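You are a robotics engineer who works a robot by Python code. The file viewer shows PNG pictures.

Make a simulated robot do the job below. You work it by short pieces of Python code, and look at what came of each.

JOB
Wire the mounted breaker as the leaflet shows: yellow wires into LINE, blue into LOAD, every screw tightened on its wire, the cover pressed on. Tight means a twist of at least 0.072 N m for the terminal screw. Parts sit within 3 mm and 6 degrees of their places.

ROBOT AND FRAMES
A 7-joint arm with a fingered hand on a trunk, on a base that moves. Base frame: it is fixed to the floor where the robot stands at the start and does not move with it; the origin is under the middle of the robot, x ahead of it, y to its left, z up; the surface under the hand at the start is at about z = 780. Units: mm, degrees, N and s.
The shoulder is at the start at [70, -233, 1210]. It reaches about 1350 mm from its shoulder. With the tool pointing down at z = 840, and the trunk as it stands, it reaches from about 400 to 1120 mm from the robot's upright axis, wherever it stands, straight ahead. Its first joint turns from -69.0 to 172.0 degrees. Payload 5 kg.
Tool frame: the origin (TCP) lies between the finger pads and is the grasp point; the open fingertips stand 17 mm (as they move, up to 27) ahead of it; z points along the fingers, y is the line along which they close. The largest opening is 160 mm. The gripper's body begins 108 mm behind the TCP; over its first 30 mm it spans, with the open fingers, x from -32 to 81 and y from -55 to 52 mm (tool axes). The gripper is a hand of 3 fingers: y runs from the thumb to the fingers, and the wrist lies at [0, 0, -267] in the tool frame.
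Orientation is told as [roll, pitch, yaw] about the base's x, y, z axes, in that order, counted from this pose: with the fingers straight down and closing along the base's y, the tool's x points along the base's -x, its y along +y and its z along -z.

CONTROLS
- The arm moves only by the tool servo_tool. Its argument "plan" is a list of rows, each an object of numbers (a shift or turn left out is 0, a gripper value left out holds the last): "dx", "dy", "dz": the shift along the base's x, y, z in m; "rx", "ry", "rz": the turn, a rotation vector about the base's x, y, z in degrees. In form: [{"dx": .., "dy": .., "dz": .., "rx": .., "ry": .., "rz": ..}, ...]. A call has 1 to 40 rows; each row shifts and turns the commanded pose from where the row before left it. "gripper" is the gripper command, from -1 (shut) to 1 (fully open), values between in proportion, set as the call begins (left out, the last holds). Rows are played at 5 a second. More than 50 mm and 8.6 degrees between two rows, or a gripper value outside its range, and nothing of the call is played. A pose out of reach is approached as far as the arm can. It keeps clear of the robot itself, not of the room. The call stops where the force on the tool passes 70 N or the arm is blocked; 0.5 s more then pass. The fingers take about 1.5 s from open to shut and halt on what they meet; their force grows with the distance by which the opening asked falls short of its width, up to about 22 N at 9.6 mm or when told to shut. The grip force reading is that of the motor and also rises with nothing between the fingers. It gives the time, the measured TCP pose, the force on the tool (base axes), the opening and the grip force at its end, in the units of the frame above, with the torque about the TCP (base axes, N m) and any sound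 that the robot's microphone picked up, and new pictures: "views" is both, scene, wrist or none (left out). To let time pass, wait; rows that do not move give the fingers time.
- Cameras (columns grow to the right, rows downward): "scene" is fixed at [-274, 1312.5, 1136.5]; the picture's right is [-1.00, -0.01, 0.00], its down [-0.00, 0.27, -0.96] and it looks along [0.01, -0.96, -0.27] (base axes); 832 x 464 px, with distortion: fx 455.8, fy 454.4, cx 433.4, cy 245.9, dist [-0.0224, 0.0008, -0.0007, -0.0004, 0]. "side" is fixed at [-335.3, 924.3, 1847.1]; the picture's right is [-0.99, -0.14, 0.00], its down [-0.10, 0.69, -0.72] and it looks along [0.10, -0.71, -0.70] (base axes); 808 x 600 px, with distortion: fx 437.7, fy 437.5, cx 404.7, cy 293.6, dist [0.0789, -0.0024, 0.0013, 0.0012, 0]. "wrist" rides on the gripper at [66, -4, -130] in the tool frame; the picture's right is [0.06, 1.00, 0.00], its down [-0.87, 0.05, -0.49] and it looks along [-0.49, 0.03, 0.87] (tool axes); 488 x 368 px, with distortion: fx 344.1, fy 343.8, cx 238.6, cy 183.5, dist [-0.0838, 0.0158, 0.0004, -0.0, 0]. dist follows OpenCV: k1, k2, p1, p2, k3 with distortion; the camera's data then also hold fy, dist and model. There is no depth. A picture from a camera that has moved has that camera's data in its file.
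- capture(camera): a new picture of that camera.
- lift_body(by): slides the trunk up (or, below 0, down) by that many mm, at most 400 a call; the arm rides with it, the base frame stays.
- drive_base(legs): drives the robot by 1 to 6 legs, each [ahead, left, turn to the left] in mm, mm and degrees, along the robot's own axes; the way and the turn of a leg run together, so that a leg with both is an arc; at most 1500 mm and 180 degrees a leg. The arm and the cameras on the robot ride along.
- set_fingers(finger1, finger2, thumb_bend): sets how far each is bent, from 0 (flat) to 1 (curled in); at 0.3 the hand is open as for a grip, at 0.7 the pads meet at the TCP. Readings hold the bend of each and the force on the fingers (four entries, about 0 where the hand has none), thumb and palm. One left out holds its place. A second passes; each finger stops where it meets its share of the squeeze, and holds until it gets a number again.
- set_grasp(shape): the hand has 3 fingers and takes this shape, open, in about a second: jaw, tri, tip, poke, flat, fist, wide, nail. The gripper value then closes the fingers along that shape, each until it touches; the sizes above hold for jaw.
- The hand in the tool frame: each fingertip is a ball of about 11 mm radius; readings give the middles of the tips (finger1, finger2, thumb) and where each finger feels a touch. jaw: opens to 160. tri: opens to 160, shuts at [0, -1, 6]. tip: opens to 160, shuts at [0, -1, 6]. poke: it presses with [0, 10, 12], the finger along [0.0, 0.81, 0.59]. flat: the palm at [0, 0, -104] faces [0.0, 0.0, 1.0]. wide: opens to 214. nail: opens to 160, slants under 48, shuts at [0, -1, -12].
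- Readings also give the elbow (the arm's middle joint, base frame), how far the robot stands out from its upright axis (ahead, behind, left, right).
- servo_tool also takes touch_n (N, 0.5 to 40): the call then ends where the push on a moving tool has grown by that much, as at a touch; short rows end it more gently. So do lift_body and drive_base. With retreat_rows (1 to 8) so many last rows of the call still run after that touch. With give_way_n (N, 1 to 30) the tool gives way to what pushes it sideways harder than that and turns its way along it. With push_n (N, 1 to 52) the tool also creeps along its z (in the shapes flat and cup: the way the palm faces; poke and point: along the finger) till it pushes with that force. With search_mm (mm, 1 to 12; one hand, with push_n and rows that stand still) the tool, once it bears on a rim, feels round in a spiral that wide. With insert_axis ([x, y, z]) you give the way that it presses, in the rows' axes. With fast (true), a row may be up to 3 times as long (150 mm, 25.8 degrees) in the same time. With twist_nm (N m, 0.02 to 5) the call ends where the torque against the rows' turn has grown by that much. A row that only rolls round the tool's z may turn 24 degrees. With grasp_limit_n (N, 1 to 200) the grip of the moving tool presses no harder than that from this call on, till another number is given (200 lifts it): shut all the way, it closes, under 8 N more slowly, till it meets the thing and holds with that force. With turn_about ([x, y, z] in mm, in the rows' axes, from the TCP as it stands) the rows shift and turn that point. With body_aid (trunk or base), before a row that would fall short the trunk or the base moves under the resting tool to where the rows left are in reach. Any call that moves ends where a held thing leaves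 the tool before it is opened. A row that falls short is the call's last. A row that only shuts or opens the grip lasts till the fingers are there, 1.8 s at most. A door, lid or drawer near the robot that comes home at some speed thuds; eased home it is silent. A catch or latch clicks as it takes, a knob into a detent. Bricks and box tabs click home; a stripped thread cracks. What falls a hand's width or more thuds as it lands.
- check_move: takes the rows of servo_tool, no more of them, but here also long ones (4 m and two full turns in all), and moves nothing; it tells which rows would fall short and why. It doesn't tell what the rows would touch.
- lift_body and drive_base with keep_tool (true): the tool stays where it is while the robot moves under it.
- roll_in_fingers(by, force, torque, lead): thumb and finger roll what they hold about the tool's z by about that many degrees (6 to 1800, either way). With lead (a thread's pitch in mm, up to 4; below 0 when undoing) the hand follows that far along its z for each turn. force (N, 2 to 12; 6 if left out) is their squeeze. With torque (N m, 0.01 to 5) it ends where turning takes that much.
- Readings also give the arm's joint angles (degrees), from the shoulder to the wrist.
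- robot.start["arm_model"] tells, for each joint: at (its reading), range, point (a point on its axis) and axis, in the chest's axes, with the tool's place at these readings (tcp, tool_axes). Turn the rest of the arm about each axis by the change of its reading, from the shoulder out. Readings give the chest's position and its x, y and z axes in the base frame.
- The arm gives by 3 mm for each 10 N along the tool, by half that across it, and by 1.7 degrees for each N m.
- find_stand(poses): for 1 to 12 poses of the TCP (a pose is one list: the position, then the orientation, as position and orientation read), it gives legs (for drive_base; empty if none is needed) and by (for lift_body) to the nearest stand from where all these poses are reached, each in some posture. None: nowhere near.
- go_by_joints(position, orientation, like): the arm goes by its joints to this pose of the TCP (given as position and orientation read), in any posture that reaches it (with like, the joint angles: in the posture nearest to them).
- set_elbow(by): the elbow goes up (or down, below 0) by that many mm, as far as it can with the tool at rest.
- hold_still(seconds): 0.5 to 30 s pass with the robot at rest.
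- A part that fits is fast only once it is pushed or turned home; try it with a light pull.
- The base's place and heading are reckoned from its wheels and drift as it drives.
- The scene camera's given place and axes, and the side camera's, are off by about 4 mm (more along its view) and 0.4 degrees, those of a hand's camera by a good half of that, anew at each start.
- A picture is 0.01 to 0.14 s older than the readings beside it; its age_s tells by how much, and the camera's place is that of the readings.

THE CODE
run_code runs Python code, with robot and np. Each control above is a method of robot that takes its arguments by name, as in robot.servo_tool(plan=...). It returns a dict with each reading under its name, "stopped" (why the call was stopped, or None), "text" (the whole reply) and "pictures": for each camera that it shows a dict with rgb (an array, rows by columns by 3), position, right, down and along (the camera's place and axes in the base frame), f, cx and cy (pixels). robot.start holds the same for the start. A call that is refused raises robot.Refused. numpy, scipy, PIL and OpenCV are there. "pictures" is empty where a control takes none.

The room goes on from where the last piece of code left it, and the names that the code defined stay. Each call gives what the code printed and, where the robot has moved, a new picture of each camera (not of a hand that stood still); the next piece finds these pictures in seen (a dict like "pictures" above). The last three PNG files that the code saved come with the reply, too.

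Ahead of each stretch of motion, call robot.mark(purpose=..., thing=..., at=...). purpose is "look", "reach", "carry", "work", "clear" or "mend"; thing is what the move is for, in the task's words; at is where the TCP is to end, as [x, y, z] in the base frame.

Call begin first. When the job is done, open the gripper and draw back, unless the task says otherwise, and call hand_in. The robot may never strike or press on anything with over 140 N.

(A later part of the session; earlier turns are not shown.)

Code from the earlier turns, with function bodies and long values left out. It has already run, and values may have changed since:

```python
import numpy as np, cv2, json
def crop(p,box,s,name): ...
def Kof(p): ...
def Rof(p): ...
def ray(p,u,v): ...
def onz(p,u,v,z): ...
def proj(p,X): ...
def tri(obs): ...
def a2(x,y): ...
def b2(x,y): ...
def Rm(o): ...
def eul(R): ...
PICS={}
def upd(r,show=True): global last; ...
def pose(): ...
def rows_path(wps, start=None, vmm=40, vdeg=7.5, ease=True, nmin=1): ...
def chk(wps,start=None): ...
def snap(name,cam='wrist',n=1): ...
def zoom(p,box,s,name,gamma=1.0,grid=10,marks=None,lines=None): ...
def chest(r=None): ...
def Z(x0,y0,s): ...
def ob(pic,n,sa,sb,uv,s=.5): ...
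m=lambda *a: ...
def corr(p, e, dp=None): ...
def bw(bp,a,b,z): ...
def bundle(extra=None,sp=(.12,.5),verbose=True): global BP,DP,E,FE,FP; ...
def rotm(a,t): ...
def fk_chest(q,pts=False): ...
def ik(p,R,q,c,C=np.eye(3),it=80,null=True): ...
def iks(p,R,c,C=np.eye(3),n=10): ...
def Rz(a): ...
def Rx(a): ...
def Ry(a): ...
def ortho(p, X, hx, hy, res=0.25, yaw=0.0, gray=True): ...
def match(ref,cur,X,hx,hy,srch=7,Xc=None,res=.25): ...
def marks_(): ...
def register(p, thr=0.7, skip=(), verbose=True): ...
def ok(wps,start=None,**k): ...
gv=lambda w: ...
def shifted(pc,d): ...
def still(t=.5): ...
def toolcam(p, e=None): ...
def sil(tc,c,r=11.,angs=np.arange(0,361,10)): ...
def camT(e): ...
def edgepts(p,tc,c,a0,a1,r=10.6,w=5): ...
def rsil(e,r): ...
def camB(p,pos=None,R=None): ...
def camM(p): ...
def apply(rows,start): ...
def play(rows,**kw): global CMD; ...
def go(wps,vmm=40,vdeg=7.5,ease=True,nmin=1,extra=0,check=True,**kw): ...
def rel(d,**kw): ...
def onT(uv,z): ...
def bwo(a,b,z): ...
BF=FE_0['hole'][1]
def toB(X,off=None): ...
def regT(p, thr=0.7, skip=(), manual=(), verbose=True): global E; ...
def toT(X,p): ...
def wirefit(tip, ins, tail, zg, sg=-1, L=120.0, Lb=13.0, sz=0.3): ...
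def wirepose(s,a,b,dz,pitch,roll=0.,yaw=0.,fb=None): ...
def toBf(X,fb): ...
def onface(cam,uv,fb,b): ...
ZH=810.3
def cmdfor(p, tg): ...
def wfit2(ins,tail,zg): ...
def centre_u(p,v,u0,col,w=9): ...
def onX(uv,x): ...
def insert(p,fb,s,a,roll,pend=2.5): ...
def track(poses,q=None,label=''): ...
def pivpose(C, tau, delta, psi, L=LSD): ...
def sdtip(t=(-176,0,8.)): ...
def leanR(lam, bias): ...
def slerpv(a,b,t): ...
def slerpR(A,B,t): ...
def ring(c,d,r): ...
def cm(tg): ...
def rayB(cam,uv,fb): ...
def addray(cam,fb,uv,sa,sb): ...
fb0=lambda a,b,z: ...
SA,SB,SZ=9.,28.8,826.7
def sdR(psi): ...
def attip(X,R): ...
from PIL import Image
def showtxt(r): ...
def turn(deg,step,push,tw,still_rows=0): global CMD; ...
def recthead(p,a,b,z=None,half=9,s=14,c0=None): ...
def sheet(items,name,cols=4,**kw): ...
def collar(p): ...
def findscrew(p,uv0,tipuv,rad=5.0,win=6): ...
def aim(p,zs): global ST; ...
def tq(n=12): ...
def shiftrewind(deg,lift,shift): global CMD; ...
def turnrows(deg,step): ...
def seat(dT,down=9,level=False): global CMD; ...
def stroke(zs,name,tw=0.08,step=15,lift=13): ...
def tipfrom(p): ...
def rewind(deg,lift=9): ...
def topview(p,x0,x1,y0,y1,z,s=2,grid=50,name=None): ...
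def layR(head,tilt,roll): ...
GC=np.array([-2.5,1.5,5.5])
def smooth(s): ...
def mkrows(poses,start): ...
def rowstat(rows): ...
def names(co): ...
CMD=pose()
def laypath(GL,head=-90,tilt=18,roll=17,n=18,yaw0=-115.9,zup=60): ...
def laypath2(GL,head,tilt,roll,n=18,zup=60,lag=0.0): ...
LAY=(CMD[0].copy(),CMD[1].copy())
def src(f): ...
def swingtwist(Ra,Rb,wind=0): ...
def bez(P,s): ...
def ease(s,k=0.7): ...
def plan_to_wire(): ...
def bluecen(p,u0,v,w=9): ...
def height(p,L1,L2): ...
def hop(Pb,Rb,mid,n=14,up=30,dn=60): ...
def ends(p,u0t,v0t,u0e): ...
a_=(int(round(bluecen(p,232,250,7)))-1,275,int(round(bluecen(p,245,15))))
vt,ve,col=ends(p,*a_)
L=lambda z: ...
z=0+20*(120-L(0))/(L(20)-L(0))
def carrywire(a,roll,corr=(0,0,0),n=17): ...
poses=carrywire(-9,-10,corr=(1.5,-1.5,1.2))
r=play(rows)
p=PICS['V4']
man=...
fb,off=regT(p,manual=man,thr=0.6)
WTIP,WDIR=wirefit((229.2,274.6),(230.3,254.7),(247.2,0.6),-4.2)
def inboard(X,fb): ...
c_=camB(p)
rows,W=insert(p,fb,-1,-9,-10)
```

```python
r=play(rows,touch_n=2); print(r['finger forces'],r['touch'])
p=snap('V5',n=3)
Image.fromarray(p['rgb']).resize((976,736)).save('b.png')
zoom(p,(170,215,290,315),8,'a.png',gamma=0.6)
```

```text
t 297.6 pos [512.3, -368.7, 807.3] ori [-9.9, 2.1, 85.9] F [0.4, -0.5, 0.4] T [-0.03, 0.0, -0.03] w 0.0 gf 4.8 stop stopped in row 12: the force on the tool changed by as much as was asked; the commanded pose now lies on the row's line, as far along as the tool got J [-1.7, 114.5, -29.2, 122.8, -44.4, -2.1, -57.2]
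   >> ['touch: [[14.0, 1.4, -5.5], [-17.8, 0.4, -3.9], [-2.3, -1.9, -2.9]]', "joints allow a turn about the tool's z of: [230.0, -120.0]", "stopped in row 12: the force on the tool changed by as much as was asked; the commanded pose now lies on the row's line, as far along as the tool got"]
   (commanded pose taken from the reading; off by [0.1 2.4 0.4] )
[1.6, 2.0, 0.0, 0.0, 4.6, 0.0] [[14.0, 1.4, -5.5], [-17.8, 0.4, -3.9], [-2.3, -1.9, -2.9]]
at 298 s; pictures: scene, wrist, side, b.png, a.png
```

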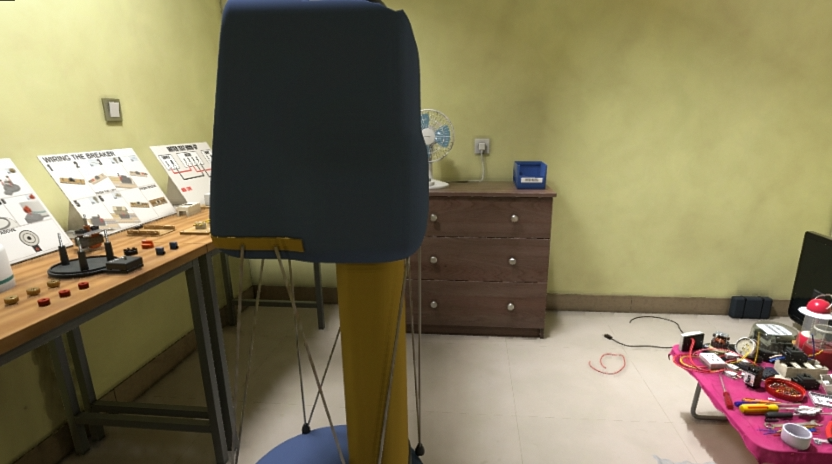

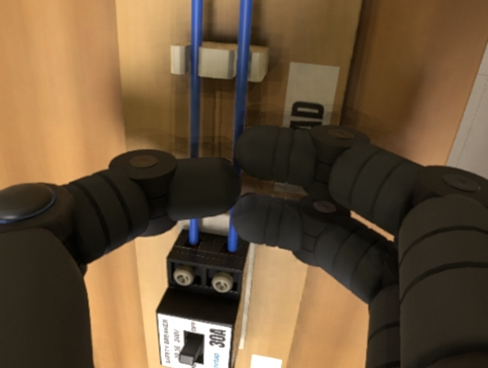

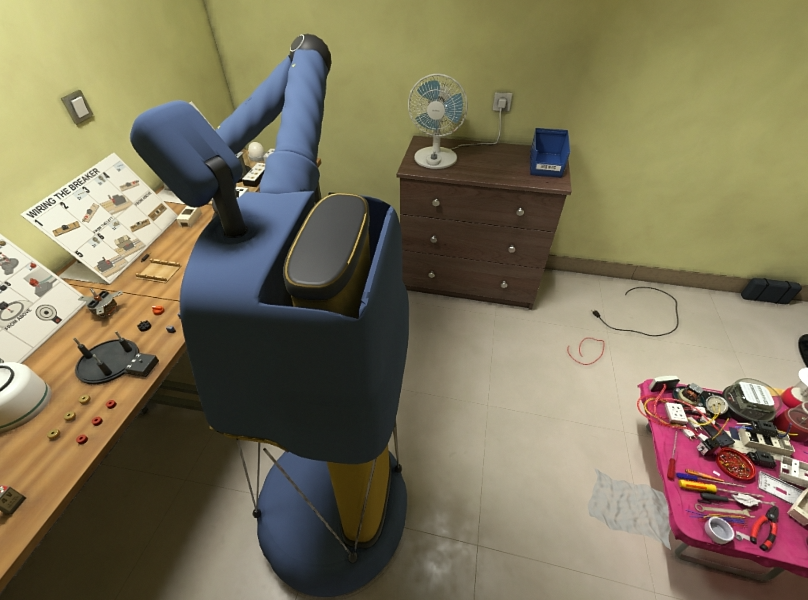

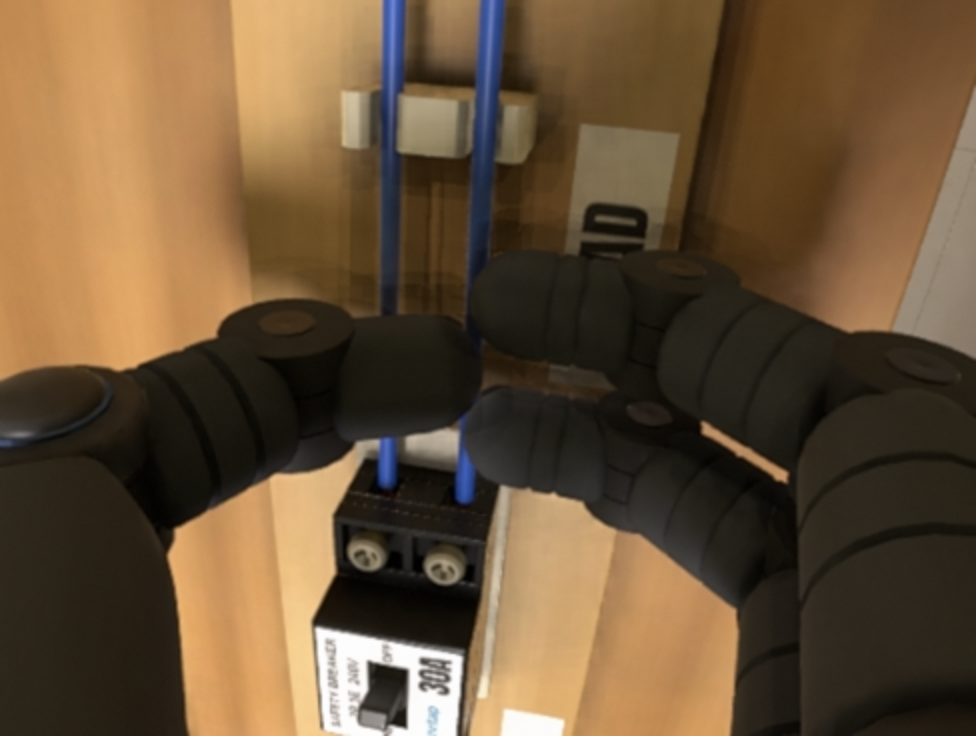

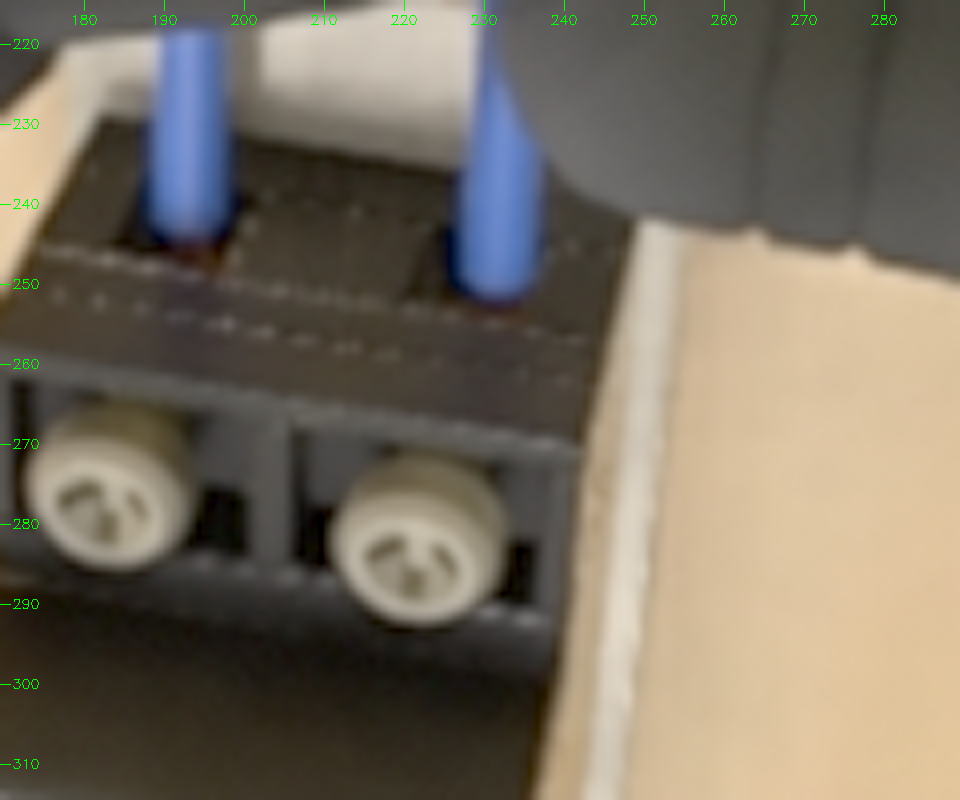

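```python
robot.mark(purpose='clear',thing='second blue wire',at=[505,-410,890])
Pa,Ra=CMD; Rb=Rm([0,0,80]); f_,_,_=swingtwist(Ra,Rb)
poses=[(Pa,Ra),(Pa,Ra),(Pa+[0,0,3],Ra),(Pa+[0,0,10],Ra),(Pa+[0,-1,23],Ra),(Pa+[0,-8,42],f_(0.25,0.25)),(Pa+[0,-22,62],f_(0.6,0.6)),(Pa+[0,-36,76],f_(0.9,0.9)),(Pa+[0,-42,82],Rb)]
r=play(mkrows(poses,CMD),gripper=gv(5))
r=upd(robot.set_grasp(shape='jaw'))
p=snap('V6',n=3)
Image.fromarray(p['rgb']).resize((976,736)).save('b.png')
zoom(p,(170,30,310,250),4.5,'a.png',gamma=0.7)
```

```text
t 300.5 pos [511.3, -410.8, 888.1] ori [-0.3, -0.2, 79.8] F [0.5, 0.5, 0.2] T [-0.02, 0.0, 0.02] w 3.6 gf 0.1 stop None J [-3.2, 120.2, -23.1, 114.8, -53.4, 16.7, -54.7]
   >> ["joints allow a turn about the tool's z of: [230.0, -130.0]"]
t 301.4 pos [511.4, -410.5, 888.5] ori [-0.3, -0.2, 79.8] F [-0.2, -0.4, -0.6] T [-0.04, 0.01, 0.0] w 159.5 gf 0.1 stop None J [-3.2, 120.3, -23.0, 114.9, -53.5, 16.6, -54.6]
at 301 s; pictures: scene, wrist, side, b.png, a.png
```

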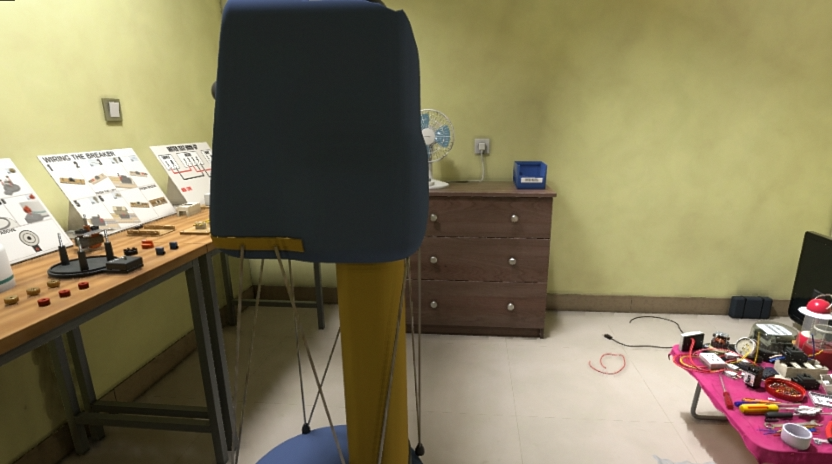

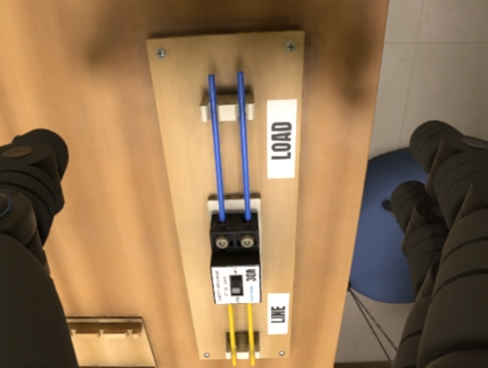

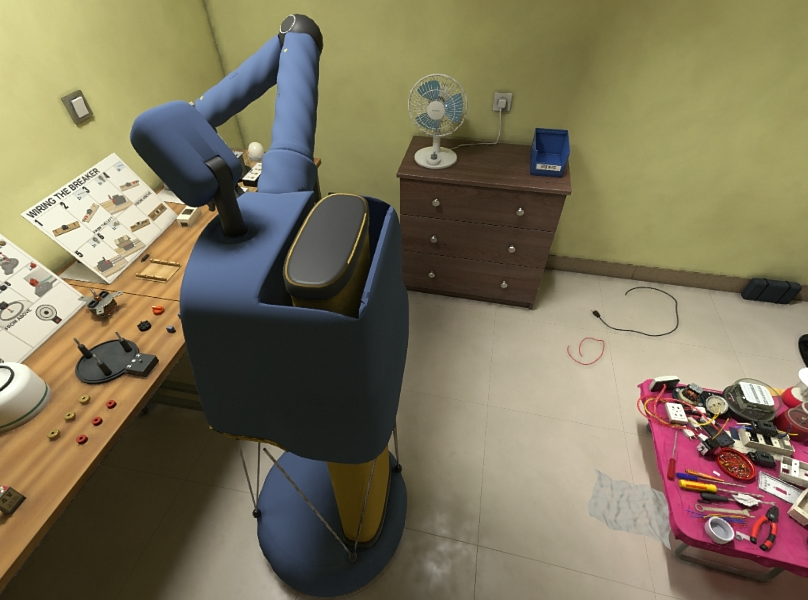

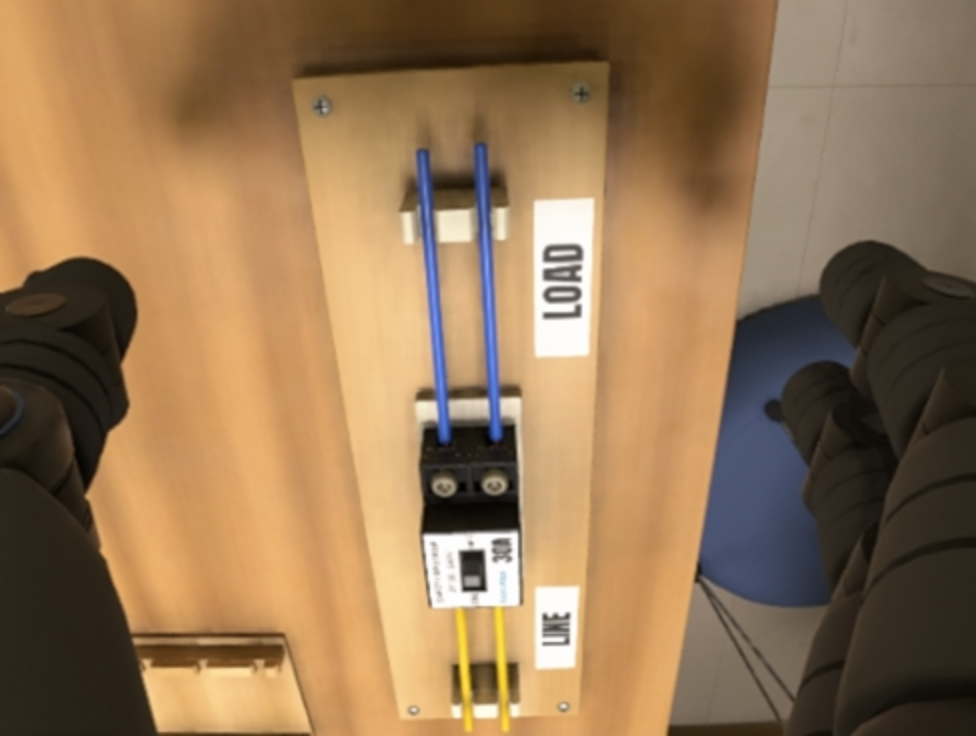

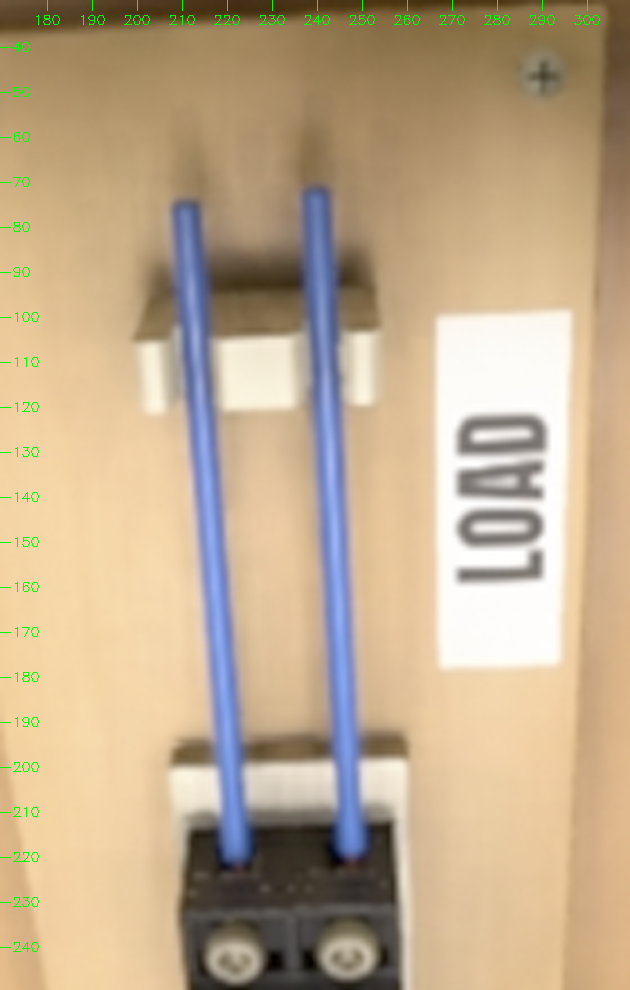

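```python
def to_lay(h=42):
    Pa,Ra=CMD; Pb=LAY[0]+[0,2.0,h]; Rb=layR(-4,14,17)
    f,ang,tw=swingtwist(Ra,Rb)
    if tw<0: f,ang,tw=swingtwist(Ra,Rb,1)
    print(ang,tw)
    n=22; poses=[]
    for i in range(1,n+1):
        s=ease(i/n,0.6)
        poses.append((bez([Pa,Pa+[0,-20,50],Pb+[10,0,110],Pb],s),f(smooth((s-0.1)/0.9),s)))
    return poses
poses=to_lay(); rows=mkrows(poses,CMD); print(rowstat(rows))
print([np.round(p_).tolist() for p_,R_ in poses[::2]])
txt=robot.check_move(plan=rows+[dict(dz=-0.045)])['text']; print(txt)
q=track(poses[1::3])
if txt.startswith('every'):
    robot.mark(purpose='reach',thing='screwdriver',at=[439,-519,803])
    r=play(rows+[dict(dx=0.0)],fast=True,gripper=gv(40),grasp_limit_n=18); print(r['elbow'],r['fingertips'])
    p=snap('P4',n=3); Image.fromarray(p['rgb']).resize((976,736)).save('a.png')
```

```text
76.0 247.0
(np.float64(13.2), np.float64(20.1), 22)
[[512.0, -412.0, 892.0], [512.0, -415.0, 898.0], [509.0, -422.0, 907.0], [504.0, -434.0, 917.0], [493.0, -451.0, 926.0], [479.0, -472.0, 927.0], [465.0, -493.0, 919.0], [453.0, -507.0, 903.0], [445.0, -515.0, 883.0], [441.0, -518.0, 865.0], [439.0, -519.0, 851.0]]
every row is in reach
fingertips at the last pose, as now bent (base frame): [[449.0, -602.0, 838.0], [442.0, -611.0, 810.0], [444.0, -435.0, 774.0]]
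 [ 512. -413.  895.] [ 0.  0. 70.] [ -3. 120. -22. 114. -54.  17. -45.] 0.0 27
 [ 509. -422.  907.] [-0. -0. 47.] [ -1. 121. -24. 114. -55.  18. -23.] 0.0 26
 [ 499. -442.  922.] [-2. -9.  8.] [ 15. 119. -36. 117. -53.  13.  12.] 0.0 27
 [ 479. -472.  927.] [ 21. -24. -48.] [ 54. 121. -70. 123. -39.   2.  52.] 0.0 21
 [ 458. -501.  912.] [ 57.   1. -95.] [ 66. 128. -99. 123.  -2.   1.  87.] 0.0 19
 [ 445. -515.  883.] [  66.   38. -109.] [  58.  122. -113.  118.   34.    4.  122.] 0.0 25
 [ 440. -519.  858.] [  60.   60. -120.] [  52.  116. -118.  115.   49.    4.  146.] 0.0 26
t 307.2 pos [439.2, -521.3, 844.3] ori [50.0, 68.3, -132.0] F [-0.4, 0.1, 0.3] T [0.02, 0.0, 0.03] w 40.1 gf 0.0 stop None J [59.8, 117.1, -122.5, 114.0, 45.8, 5.6, 153.4]
   >> ["joints allow a turn about the tool's z of: [20.0, -330.0]"]
[-116.4, -452.1, 1308.1] [[14.7, 30.4, 5.7], [-14.6, 30.1, 6.5], [0.0, -31.8, 4.4]]
at 307 s; pictures: scene, wrist, side, a.png
```

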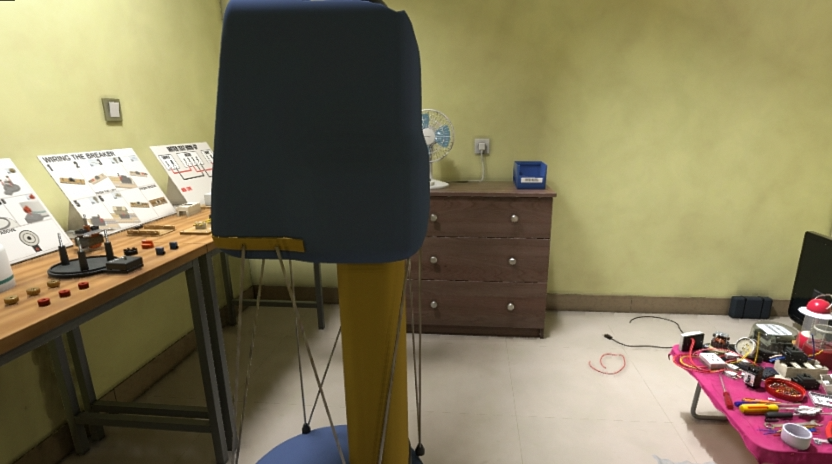

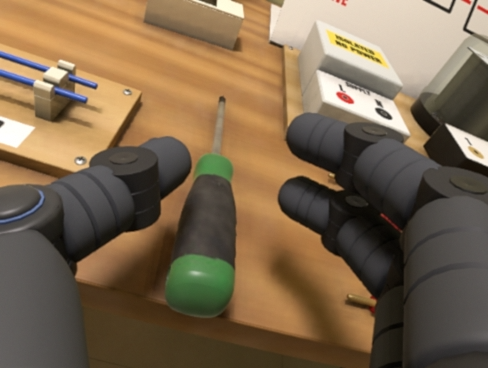

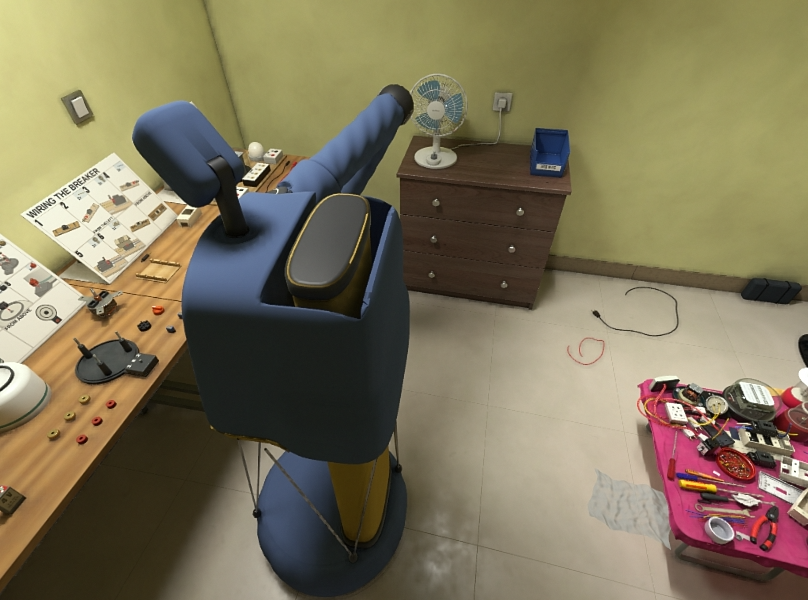

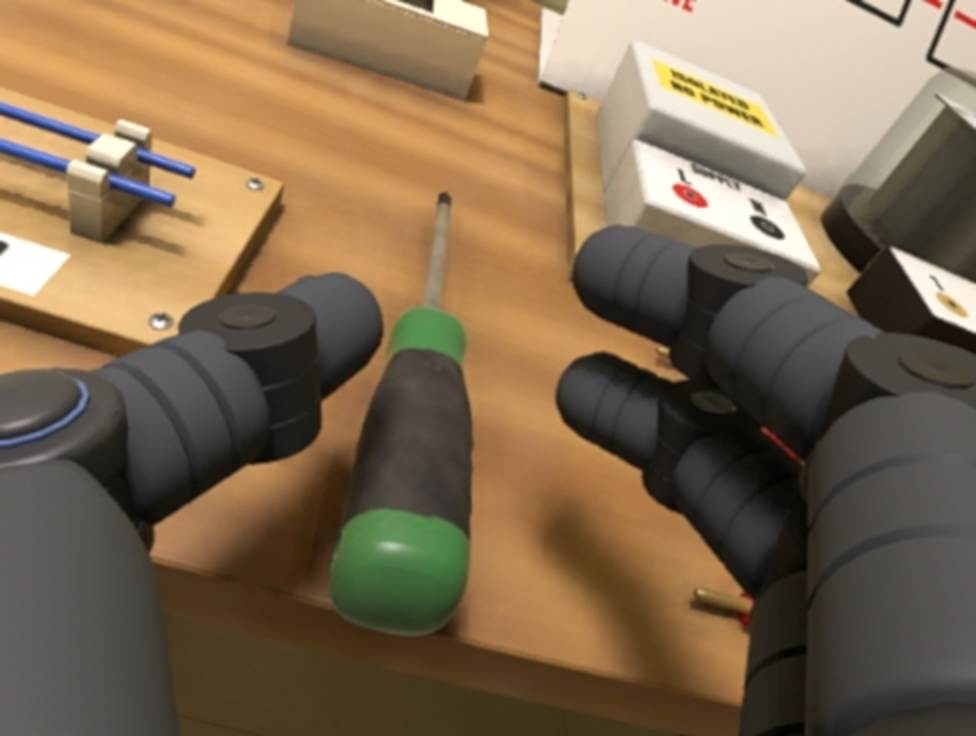

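```python
def sdaxis(p,L,Rr,tip):
    c=camB(p)
    pts=[]
    for l,r_ in zip(L,Rr):
        a=onz(c,l[0],l[1],797.3); b=onz(c,r_[0],r_[1],797.3); pts.append((a,b))
    t=onz(c,tip[0],tip[1],786)
    Ls=np.array([x[0] for x in pts]); Rs=np.array([x[1] for x in pts])
    print('L',np.round(Ls,1).tolist()); print('R',np.round(Rs,1).tolist()); print('tip',np.round(t,1))
    T=[p['tcp']+Rm(p['ori'])@np.array(f_) for f_ in p['tips']]; print('fingers',np.round(T,1).tolist())
sdaxis(PICS['P4'],[(195.5,168),(179,226),(172,256),(166,286)],[(233,172),(236,226),(235.5,258),(234.5,288)],(222.3,96.5))
sdaxis(PICS['P3'],[(213.5,119),(199,175),(194,205),(188,240)],[(258,119),(268,175),(270.5,207),(272,238)],(238.5,53))
zoom(PICS['P4'],(150,140,260,325),5,'a.png')
```

```text
L [[486.4, -509.8, 797.3], [440.4, -506.1, 797.3], [422.1, -505.3, 797.3], [406.3, -505.1, 797.3]]
R [[492.1, -533.6, 797.3], [449.3, -536.6, 797.3], [428.7, -536.8, 797.3], [412.0, -536.7, 797.3]]
tip [ 599.4 -524.4  786. ]
fingers [[448.4, -546.8, 865.2], [441.9, -554.6, 837.7], [443.4, -491.1, 834.2]]
L [[482.2, -508.5, 797.3], [438.0, -505.3, 797.3], [420.7, -505.0, 797.3], [403.8, -504.7, 797.3]]
R [[495.2, -533.8, 797.3], [450.1, -537.7, 797.3], [430.0, -537.9, 797.3], [413.4, -537.7, 797.3]]
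tip [ 601.9 -524.1  786. ]
fingers [[448.8, -549.5, 826.4], [441.7, -558.1, 798.2], [443.1, -486.0, 793.7]]
at 307 s; pictures: a.png
```

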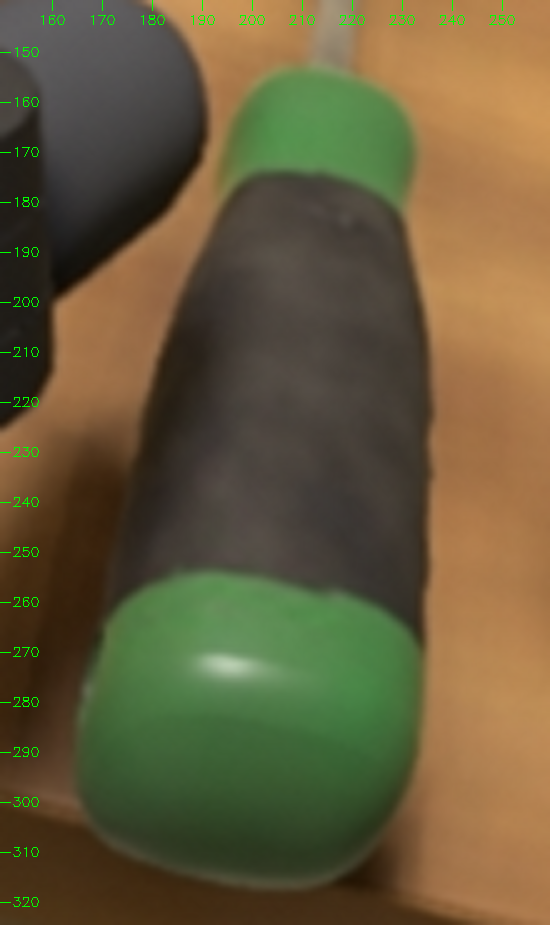

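```python
Pa,Ra=CMD; Rb=Rz(2.9)@Ra
poses=[(Pa+[-1.2,0.6,-5],Rz(1.4)@Ra),(Pa+[-2.5,1.2,-11],Rb)]+[(Pa+[-2.5,1.2,-z],Rb) for z in (17,23,29,34,38,41,44)]
r=play(mkrows(poses,CMD),touch_n=3); print(r['fingertips'],r['finger forces'],r.get('touch'))
p=snap('P5',n=2); Image.fromarray(p['rgb']).resize((976,736)).save('a.png')
Pm,Rm_=pose(); print([np.round(Pm+Rm_@np.array(f_),1) for f_ in r['fingertips']])
```

```text
t 309.7 pos [434.9, -519.7, 801.0] ori [49.6, 68.4, -129.0] F [1.1, -0.1, 1.0] T [-0.02, 0.01, 0.05] w 40.1 gf 0.1 stop None J [61.3, 112.7, -128.2, 109.1, 50.1, 9.2, 153.6]
   >> ['touch: [-, -, [-10.9, -34.6, 6.6]]', "joints allow a turn about the tool's z of: [20.0, -330.0]"]
[[14.7, 30.4, 5.7], [-14.6, 30.1, 6.5], [0.1, -31.5, 5.4]] [0.0, 0.1, 0.1, 0.0, 1.0, 0.0] [None, None, [-10.9, -34.6, 6.6]]
[array([ 445.6, -544.7,  821.8]), array([ 439.6, -552.8,  794.3]), array([ 438.3, -489.5,  791. ])]
at 310 s; pictures: scene, wrist, side, a.png
```

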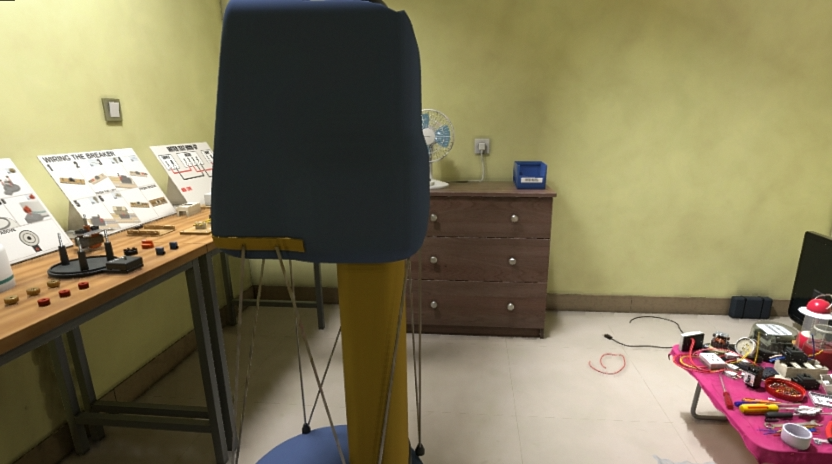

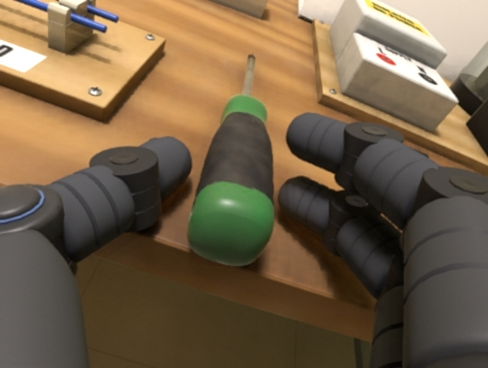

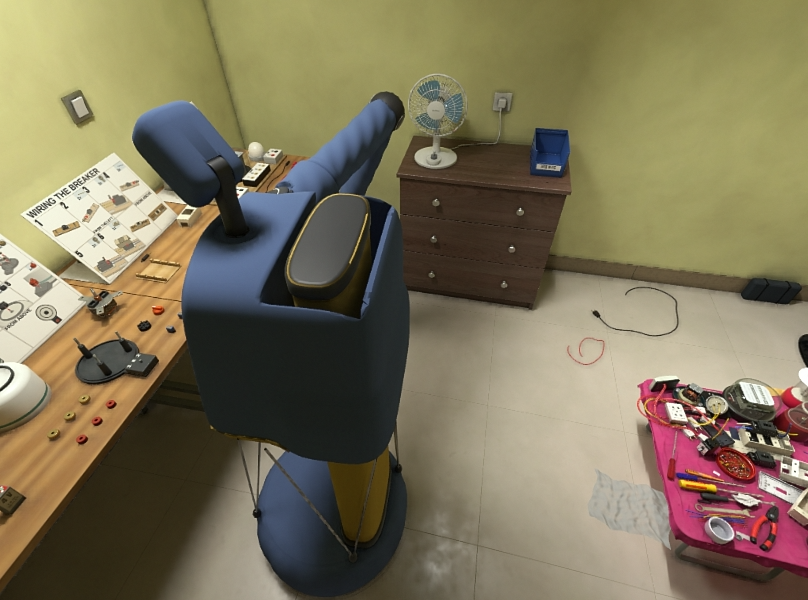

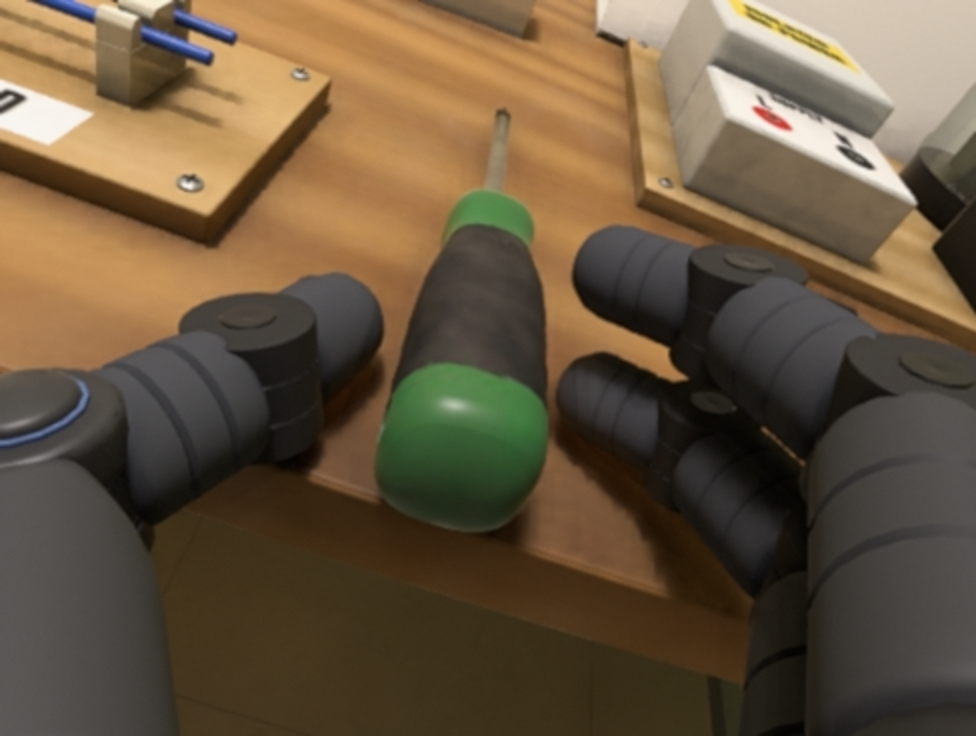

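```python
r=play([dict(dz=-0.0005)]*3+[dict(dx=0.0)]*3,gripper=-1,grasp_limit_n=18); print(r['fingertips'],r['finger forces'],r.get('touch'))
p=snap('P6',n=2); Image.fromarray(np.hstack([p['rgb'],PICS['P2']['rgb']])).resize((1464,552)).save('a.png')
```

```text
t 311.9 pos [435.9, -519.3, 801.1] ori [49.6, 68.4, -128.9] F [0.5, 0.0, -0.3] T [0.02, -0.05, 0.02] w 20.8 gf 15.6 stop None J [61.4, 112.6, -128.5, 108.9, 50.3, 9.3, 153.6]
   >> ['mean force: [0.22, 0.05, 0.28]', 'touch: [[10.1, 14.1, 7.0], [-12.0, 16.0, 5.6], [-0.3, -10.1, 4.7]]', "joints allow a turn about the tool's z of: [20.0, -330.0]"]
[[15.2, 20.8, 5.9], [-14.3, 23.0, 6.5], [0.0, -19.9, 5.8]] [5.3, 6.4, 0.0, 0.0, 12.5, 0.0] [[10.1, 14.1, 7.0], [-12.0, 16.0, 5.6], [-0.3, -10.1, 4.7]]
at 312 s; pictures: scene, wrist, side, a.png
```

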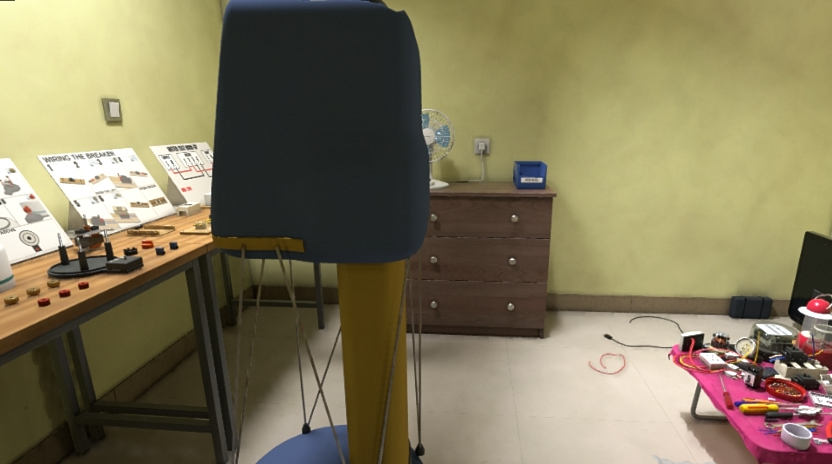

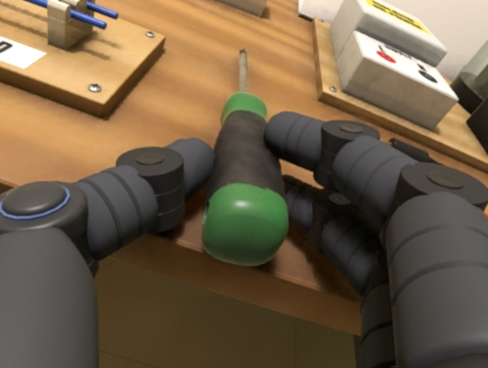

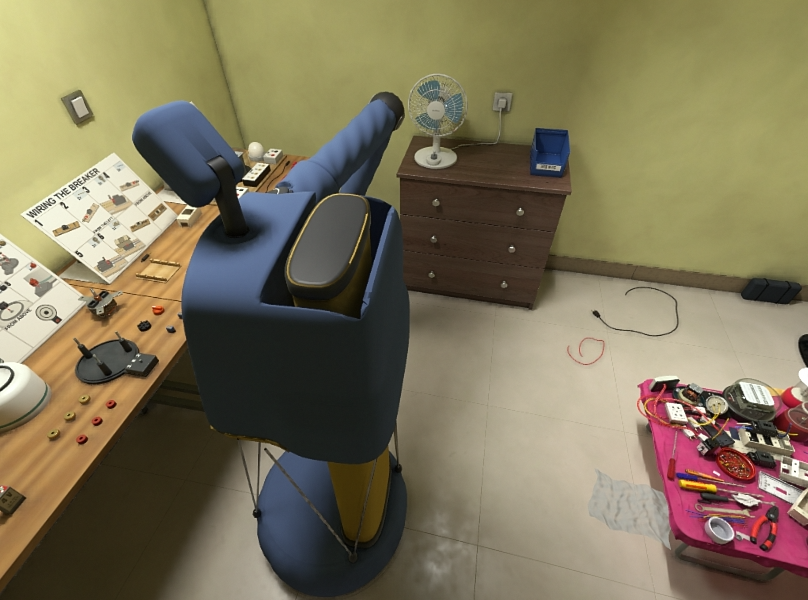

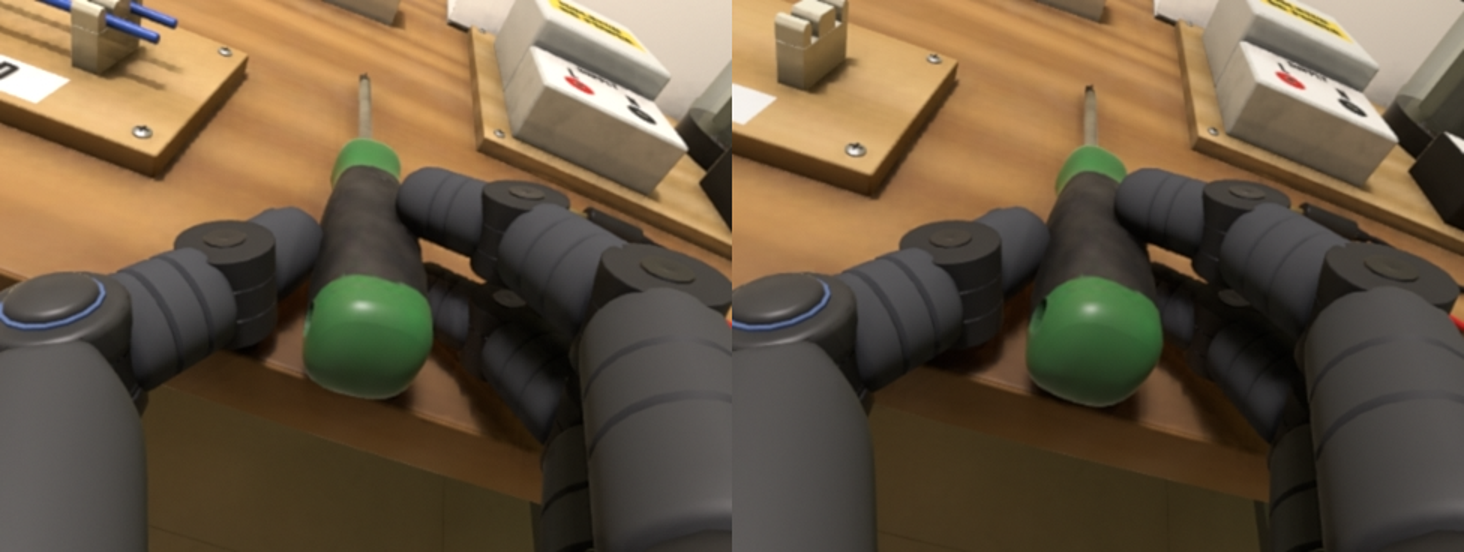

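```python
from scipy.optimize import brentq
def tip_on_ray(uv,L):
    z=brentq(lambda z:np.linalg.norm(onT(uv,z)-GC)-L,100,220); return onT(uv,z)
GC=np.array([-1.0,3.5,5.8])
zoom(PICS['P6'],(228,40,258,65),20,'b.png')
c_=camB(PICS['P5']); t5=onz(c_,251.3,54.5,784.5); g5=PICS['P6']['tcp']+Rm(PICS['P6']['ori'])@GC
print('tip on bench',t5,np.linalg.norm(t5-g5))
ST=tip_on_ray((242.7,49.3),162.0); print(ST,np.degrees(np.arctan2(ST[0]-GC[0],ST[2]-GC[2])))
src(sdR)
def to_screw(X,psi,n=26):
    Pa,Ra=CMD; Rb=sdR(psi); 
    f,ang,tw=swingtwist(Ra,Rb)
    if tw>-200: f,ang,tw=swingtwist(Ra,Rb,-1)
    print(ang,tw)
    poses=[(Pa+[0,0,z],Ra) for z in (4,13,27)]
    T0=Pa+[0,0,27]+Ra@ST; B=np.array(X)+[0,0,12]
    for i in range(1,n+1):
        s=ease(i/n,0.6)
        R=f(smooth(s/0.9),smooth((s-0.05)/0.95)*0.4+0.6*s)
        t=bez([T0,T0+[0,0,80],[560,-420,900],B+[0,-10,50],B],s)
        poses.append((t-R@ST,R))
    poses+=[(np.array(X)+[0,0,z]-Rb@ST,Rb) for z in (5,1,0)]
    return poses
X1=bwo(9,-28.8,SZ); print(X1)
poses=to_screw(X1+[0,-2,13],-157); rows=mkrows(poses,CMD); print(rowstat(rows))
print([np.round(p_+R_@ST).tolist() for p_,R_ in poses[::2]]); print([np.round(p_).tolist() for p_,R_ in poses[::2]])
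txt=robot.check_move(plan=rows)['text']; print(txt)
q=track(poses[1::3])
```

```text
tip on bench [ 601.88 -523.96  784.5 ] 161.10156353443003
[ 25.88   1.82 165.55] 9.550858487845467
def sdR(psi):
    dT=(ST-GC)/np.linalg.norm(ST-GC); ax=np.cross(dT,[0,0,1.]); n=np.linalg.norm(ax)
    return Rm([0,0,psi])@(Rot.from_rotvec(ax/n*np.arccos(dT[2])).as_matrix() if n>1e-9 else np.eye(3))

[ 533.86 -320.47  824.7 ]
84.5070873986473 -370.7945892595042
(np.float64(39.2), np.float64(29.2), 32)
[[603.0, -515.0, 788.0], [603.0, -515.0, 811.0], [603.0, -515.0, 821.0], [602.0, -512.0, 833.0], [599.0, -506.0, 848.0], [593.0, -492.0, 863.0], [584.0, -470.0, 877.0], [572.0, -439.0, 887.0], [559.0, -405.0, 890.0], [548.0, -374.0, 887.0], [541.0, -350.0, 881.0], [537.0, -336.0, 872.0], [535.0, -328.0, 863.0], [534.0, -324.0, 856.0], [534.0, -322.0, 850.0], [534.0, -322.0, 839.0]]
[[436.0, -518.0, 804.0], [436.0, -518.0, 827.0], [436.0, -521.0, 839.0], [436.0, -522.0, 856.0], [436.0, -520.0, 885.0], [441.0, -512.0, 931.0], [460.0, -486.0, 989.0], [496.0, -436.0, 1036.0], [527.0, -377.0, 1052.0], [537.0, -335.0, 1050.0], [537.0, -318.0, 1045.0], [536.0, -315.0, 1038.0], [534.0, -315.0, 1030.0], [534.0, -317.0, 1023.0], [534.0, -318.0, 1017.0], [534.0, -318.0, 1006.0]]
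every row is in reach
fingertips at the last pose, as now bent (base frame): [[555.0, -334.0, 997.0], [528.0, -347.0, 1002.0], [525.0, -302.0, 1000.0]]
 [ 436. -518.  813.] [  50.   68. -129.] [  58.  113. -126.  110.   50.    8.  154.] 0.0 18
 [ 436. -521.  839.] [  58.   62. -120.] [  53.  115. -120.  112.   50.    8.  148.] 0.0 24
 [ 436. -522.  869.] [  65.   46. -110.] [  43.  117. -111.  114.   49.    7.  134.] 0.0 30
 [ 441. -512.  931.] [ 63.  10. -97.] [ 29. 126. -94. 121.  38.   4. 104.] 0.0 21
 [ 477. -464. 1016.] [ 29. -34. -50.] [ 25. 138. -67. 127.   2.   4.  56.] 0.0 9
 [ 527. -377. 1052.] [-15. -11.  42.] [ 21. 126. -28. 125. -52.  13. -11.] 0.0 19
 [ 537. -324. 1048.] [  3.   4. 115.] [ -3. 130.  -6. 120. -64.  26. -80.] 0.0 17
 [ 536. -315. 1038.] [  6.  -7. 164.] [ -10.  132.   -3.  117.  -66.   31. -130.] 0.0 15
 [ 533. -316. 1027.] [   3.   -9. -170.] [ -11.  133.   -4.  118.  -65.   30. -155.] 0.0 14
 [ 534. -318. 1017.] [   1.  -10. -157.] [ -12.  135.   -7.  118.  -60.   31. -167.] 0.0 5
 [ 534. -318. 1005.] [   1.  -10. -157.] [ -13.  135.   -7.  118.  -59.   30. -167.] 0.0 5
at 312 s; pictures: scene, wrist, side, b.png
```

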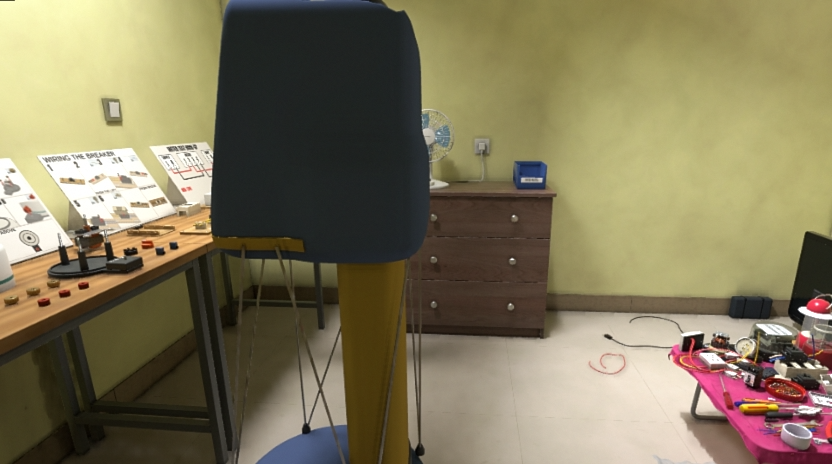

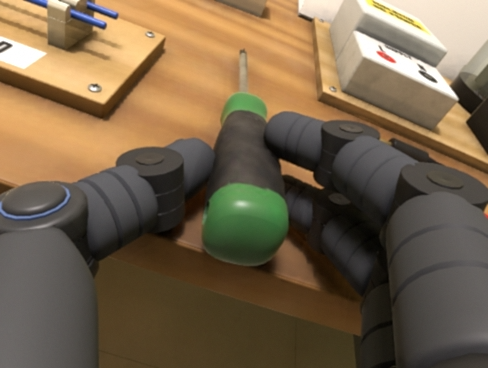

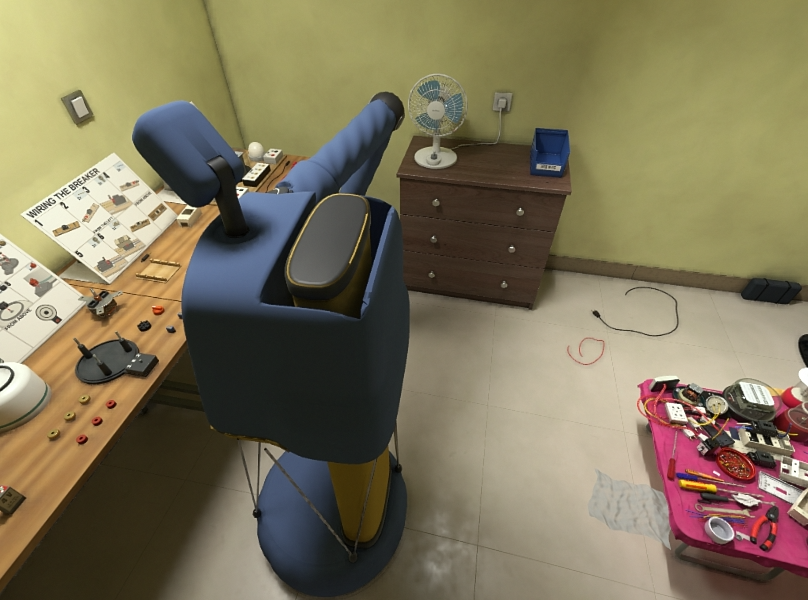

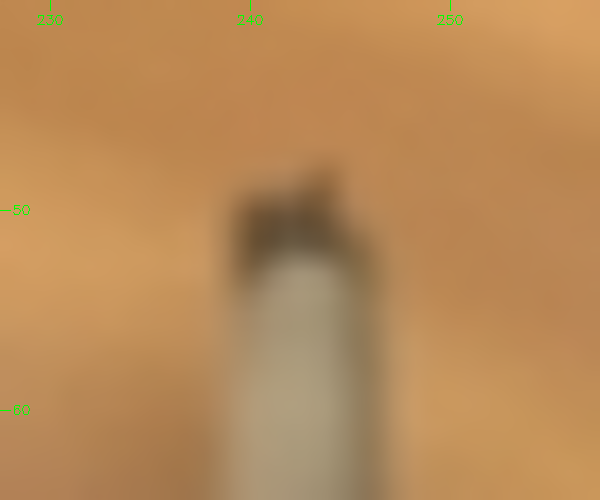

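```python
ST=tip_on_ray((242.3,50.3),161.5); print(ST)
poses=to_screw(X1+[0,-2,13],-162,n=32); rows=mkrows(poses,CMD); print(rowstat(rows))
txt=robot.check_move(plan=rows)['text']; print(txt)
if txt.startswith('every'):
    robot.mark(purpose='carry',thing='screwdriver to the far LOAD terminal screw',at=np.round(poses[-1][0]-[0,0,15]).tolist())
    r=play(rows,fast=True); print(r['fingertips'],r['finger forces'],r.get('touch'))
    p=snap('Q0',n=3); zoom(p,(200,20,280,90),12,'a.png')
```

```text
[ 25.13   1.53 165.16]
84.59184914552189 -365.1836703128309
(np.float64(31.5), np.float64(23.4), 38)
every row is in reach
fingertips at the last pose, as now bent (base frame): [[554.0, -336.0, 997.0], [526.0, -347.0, 1002.0], [527.0, -301.0, 1000.0]]
t 320.5 pos [533.5, -319.5, 1002.5] ori [0.6, -9.3, -162.1] F [0.4, 0.2, -0.7] T [-0.03, -0.01, -0.01] w 21.0 gf 18.9 stop None J [-12.1, 134.6, -7.6, 118.2, -58.6, 30.0, -161.9]
   >> ['touch: [[9.7, 13.6, 5.3], [-12.4, 15.5, 5.6], [-1.3, -11.1, 5.2]]', "joints allow a turn about the tool's z of: [330.0, -10.0]"]
[[15.2, 20.2, 6.2], [-14.6, 21.9, 6.4], [0.3, -21.6, 4.9]] [7.4, 9.3, 0.0, 0.0, 15.1, 0.0] [[9.7, 13.6, 5.3], [-12.4, 15.5, 5.6], [-1.3, -11.1, 5.2]]
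at 320 s; pictures: scene, wrist, side, a.png
```

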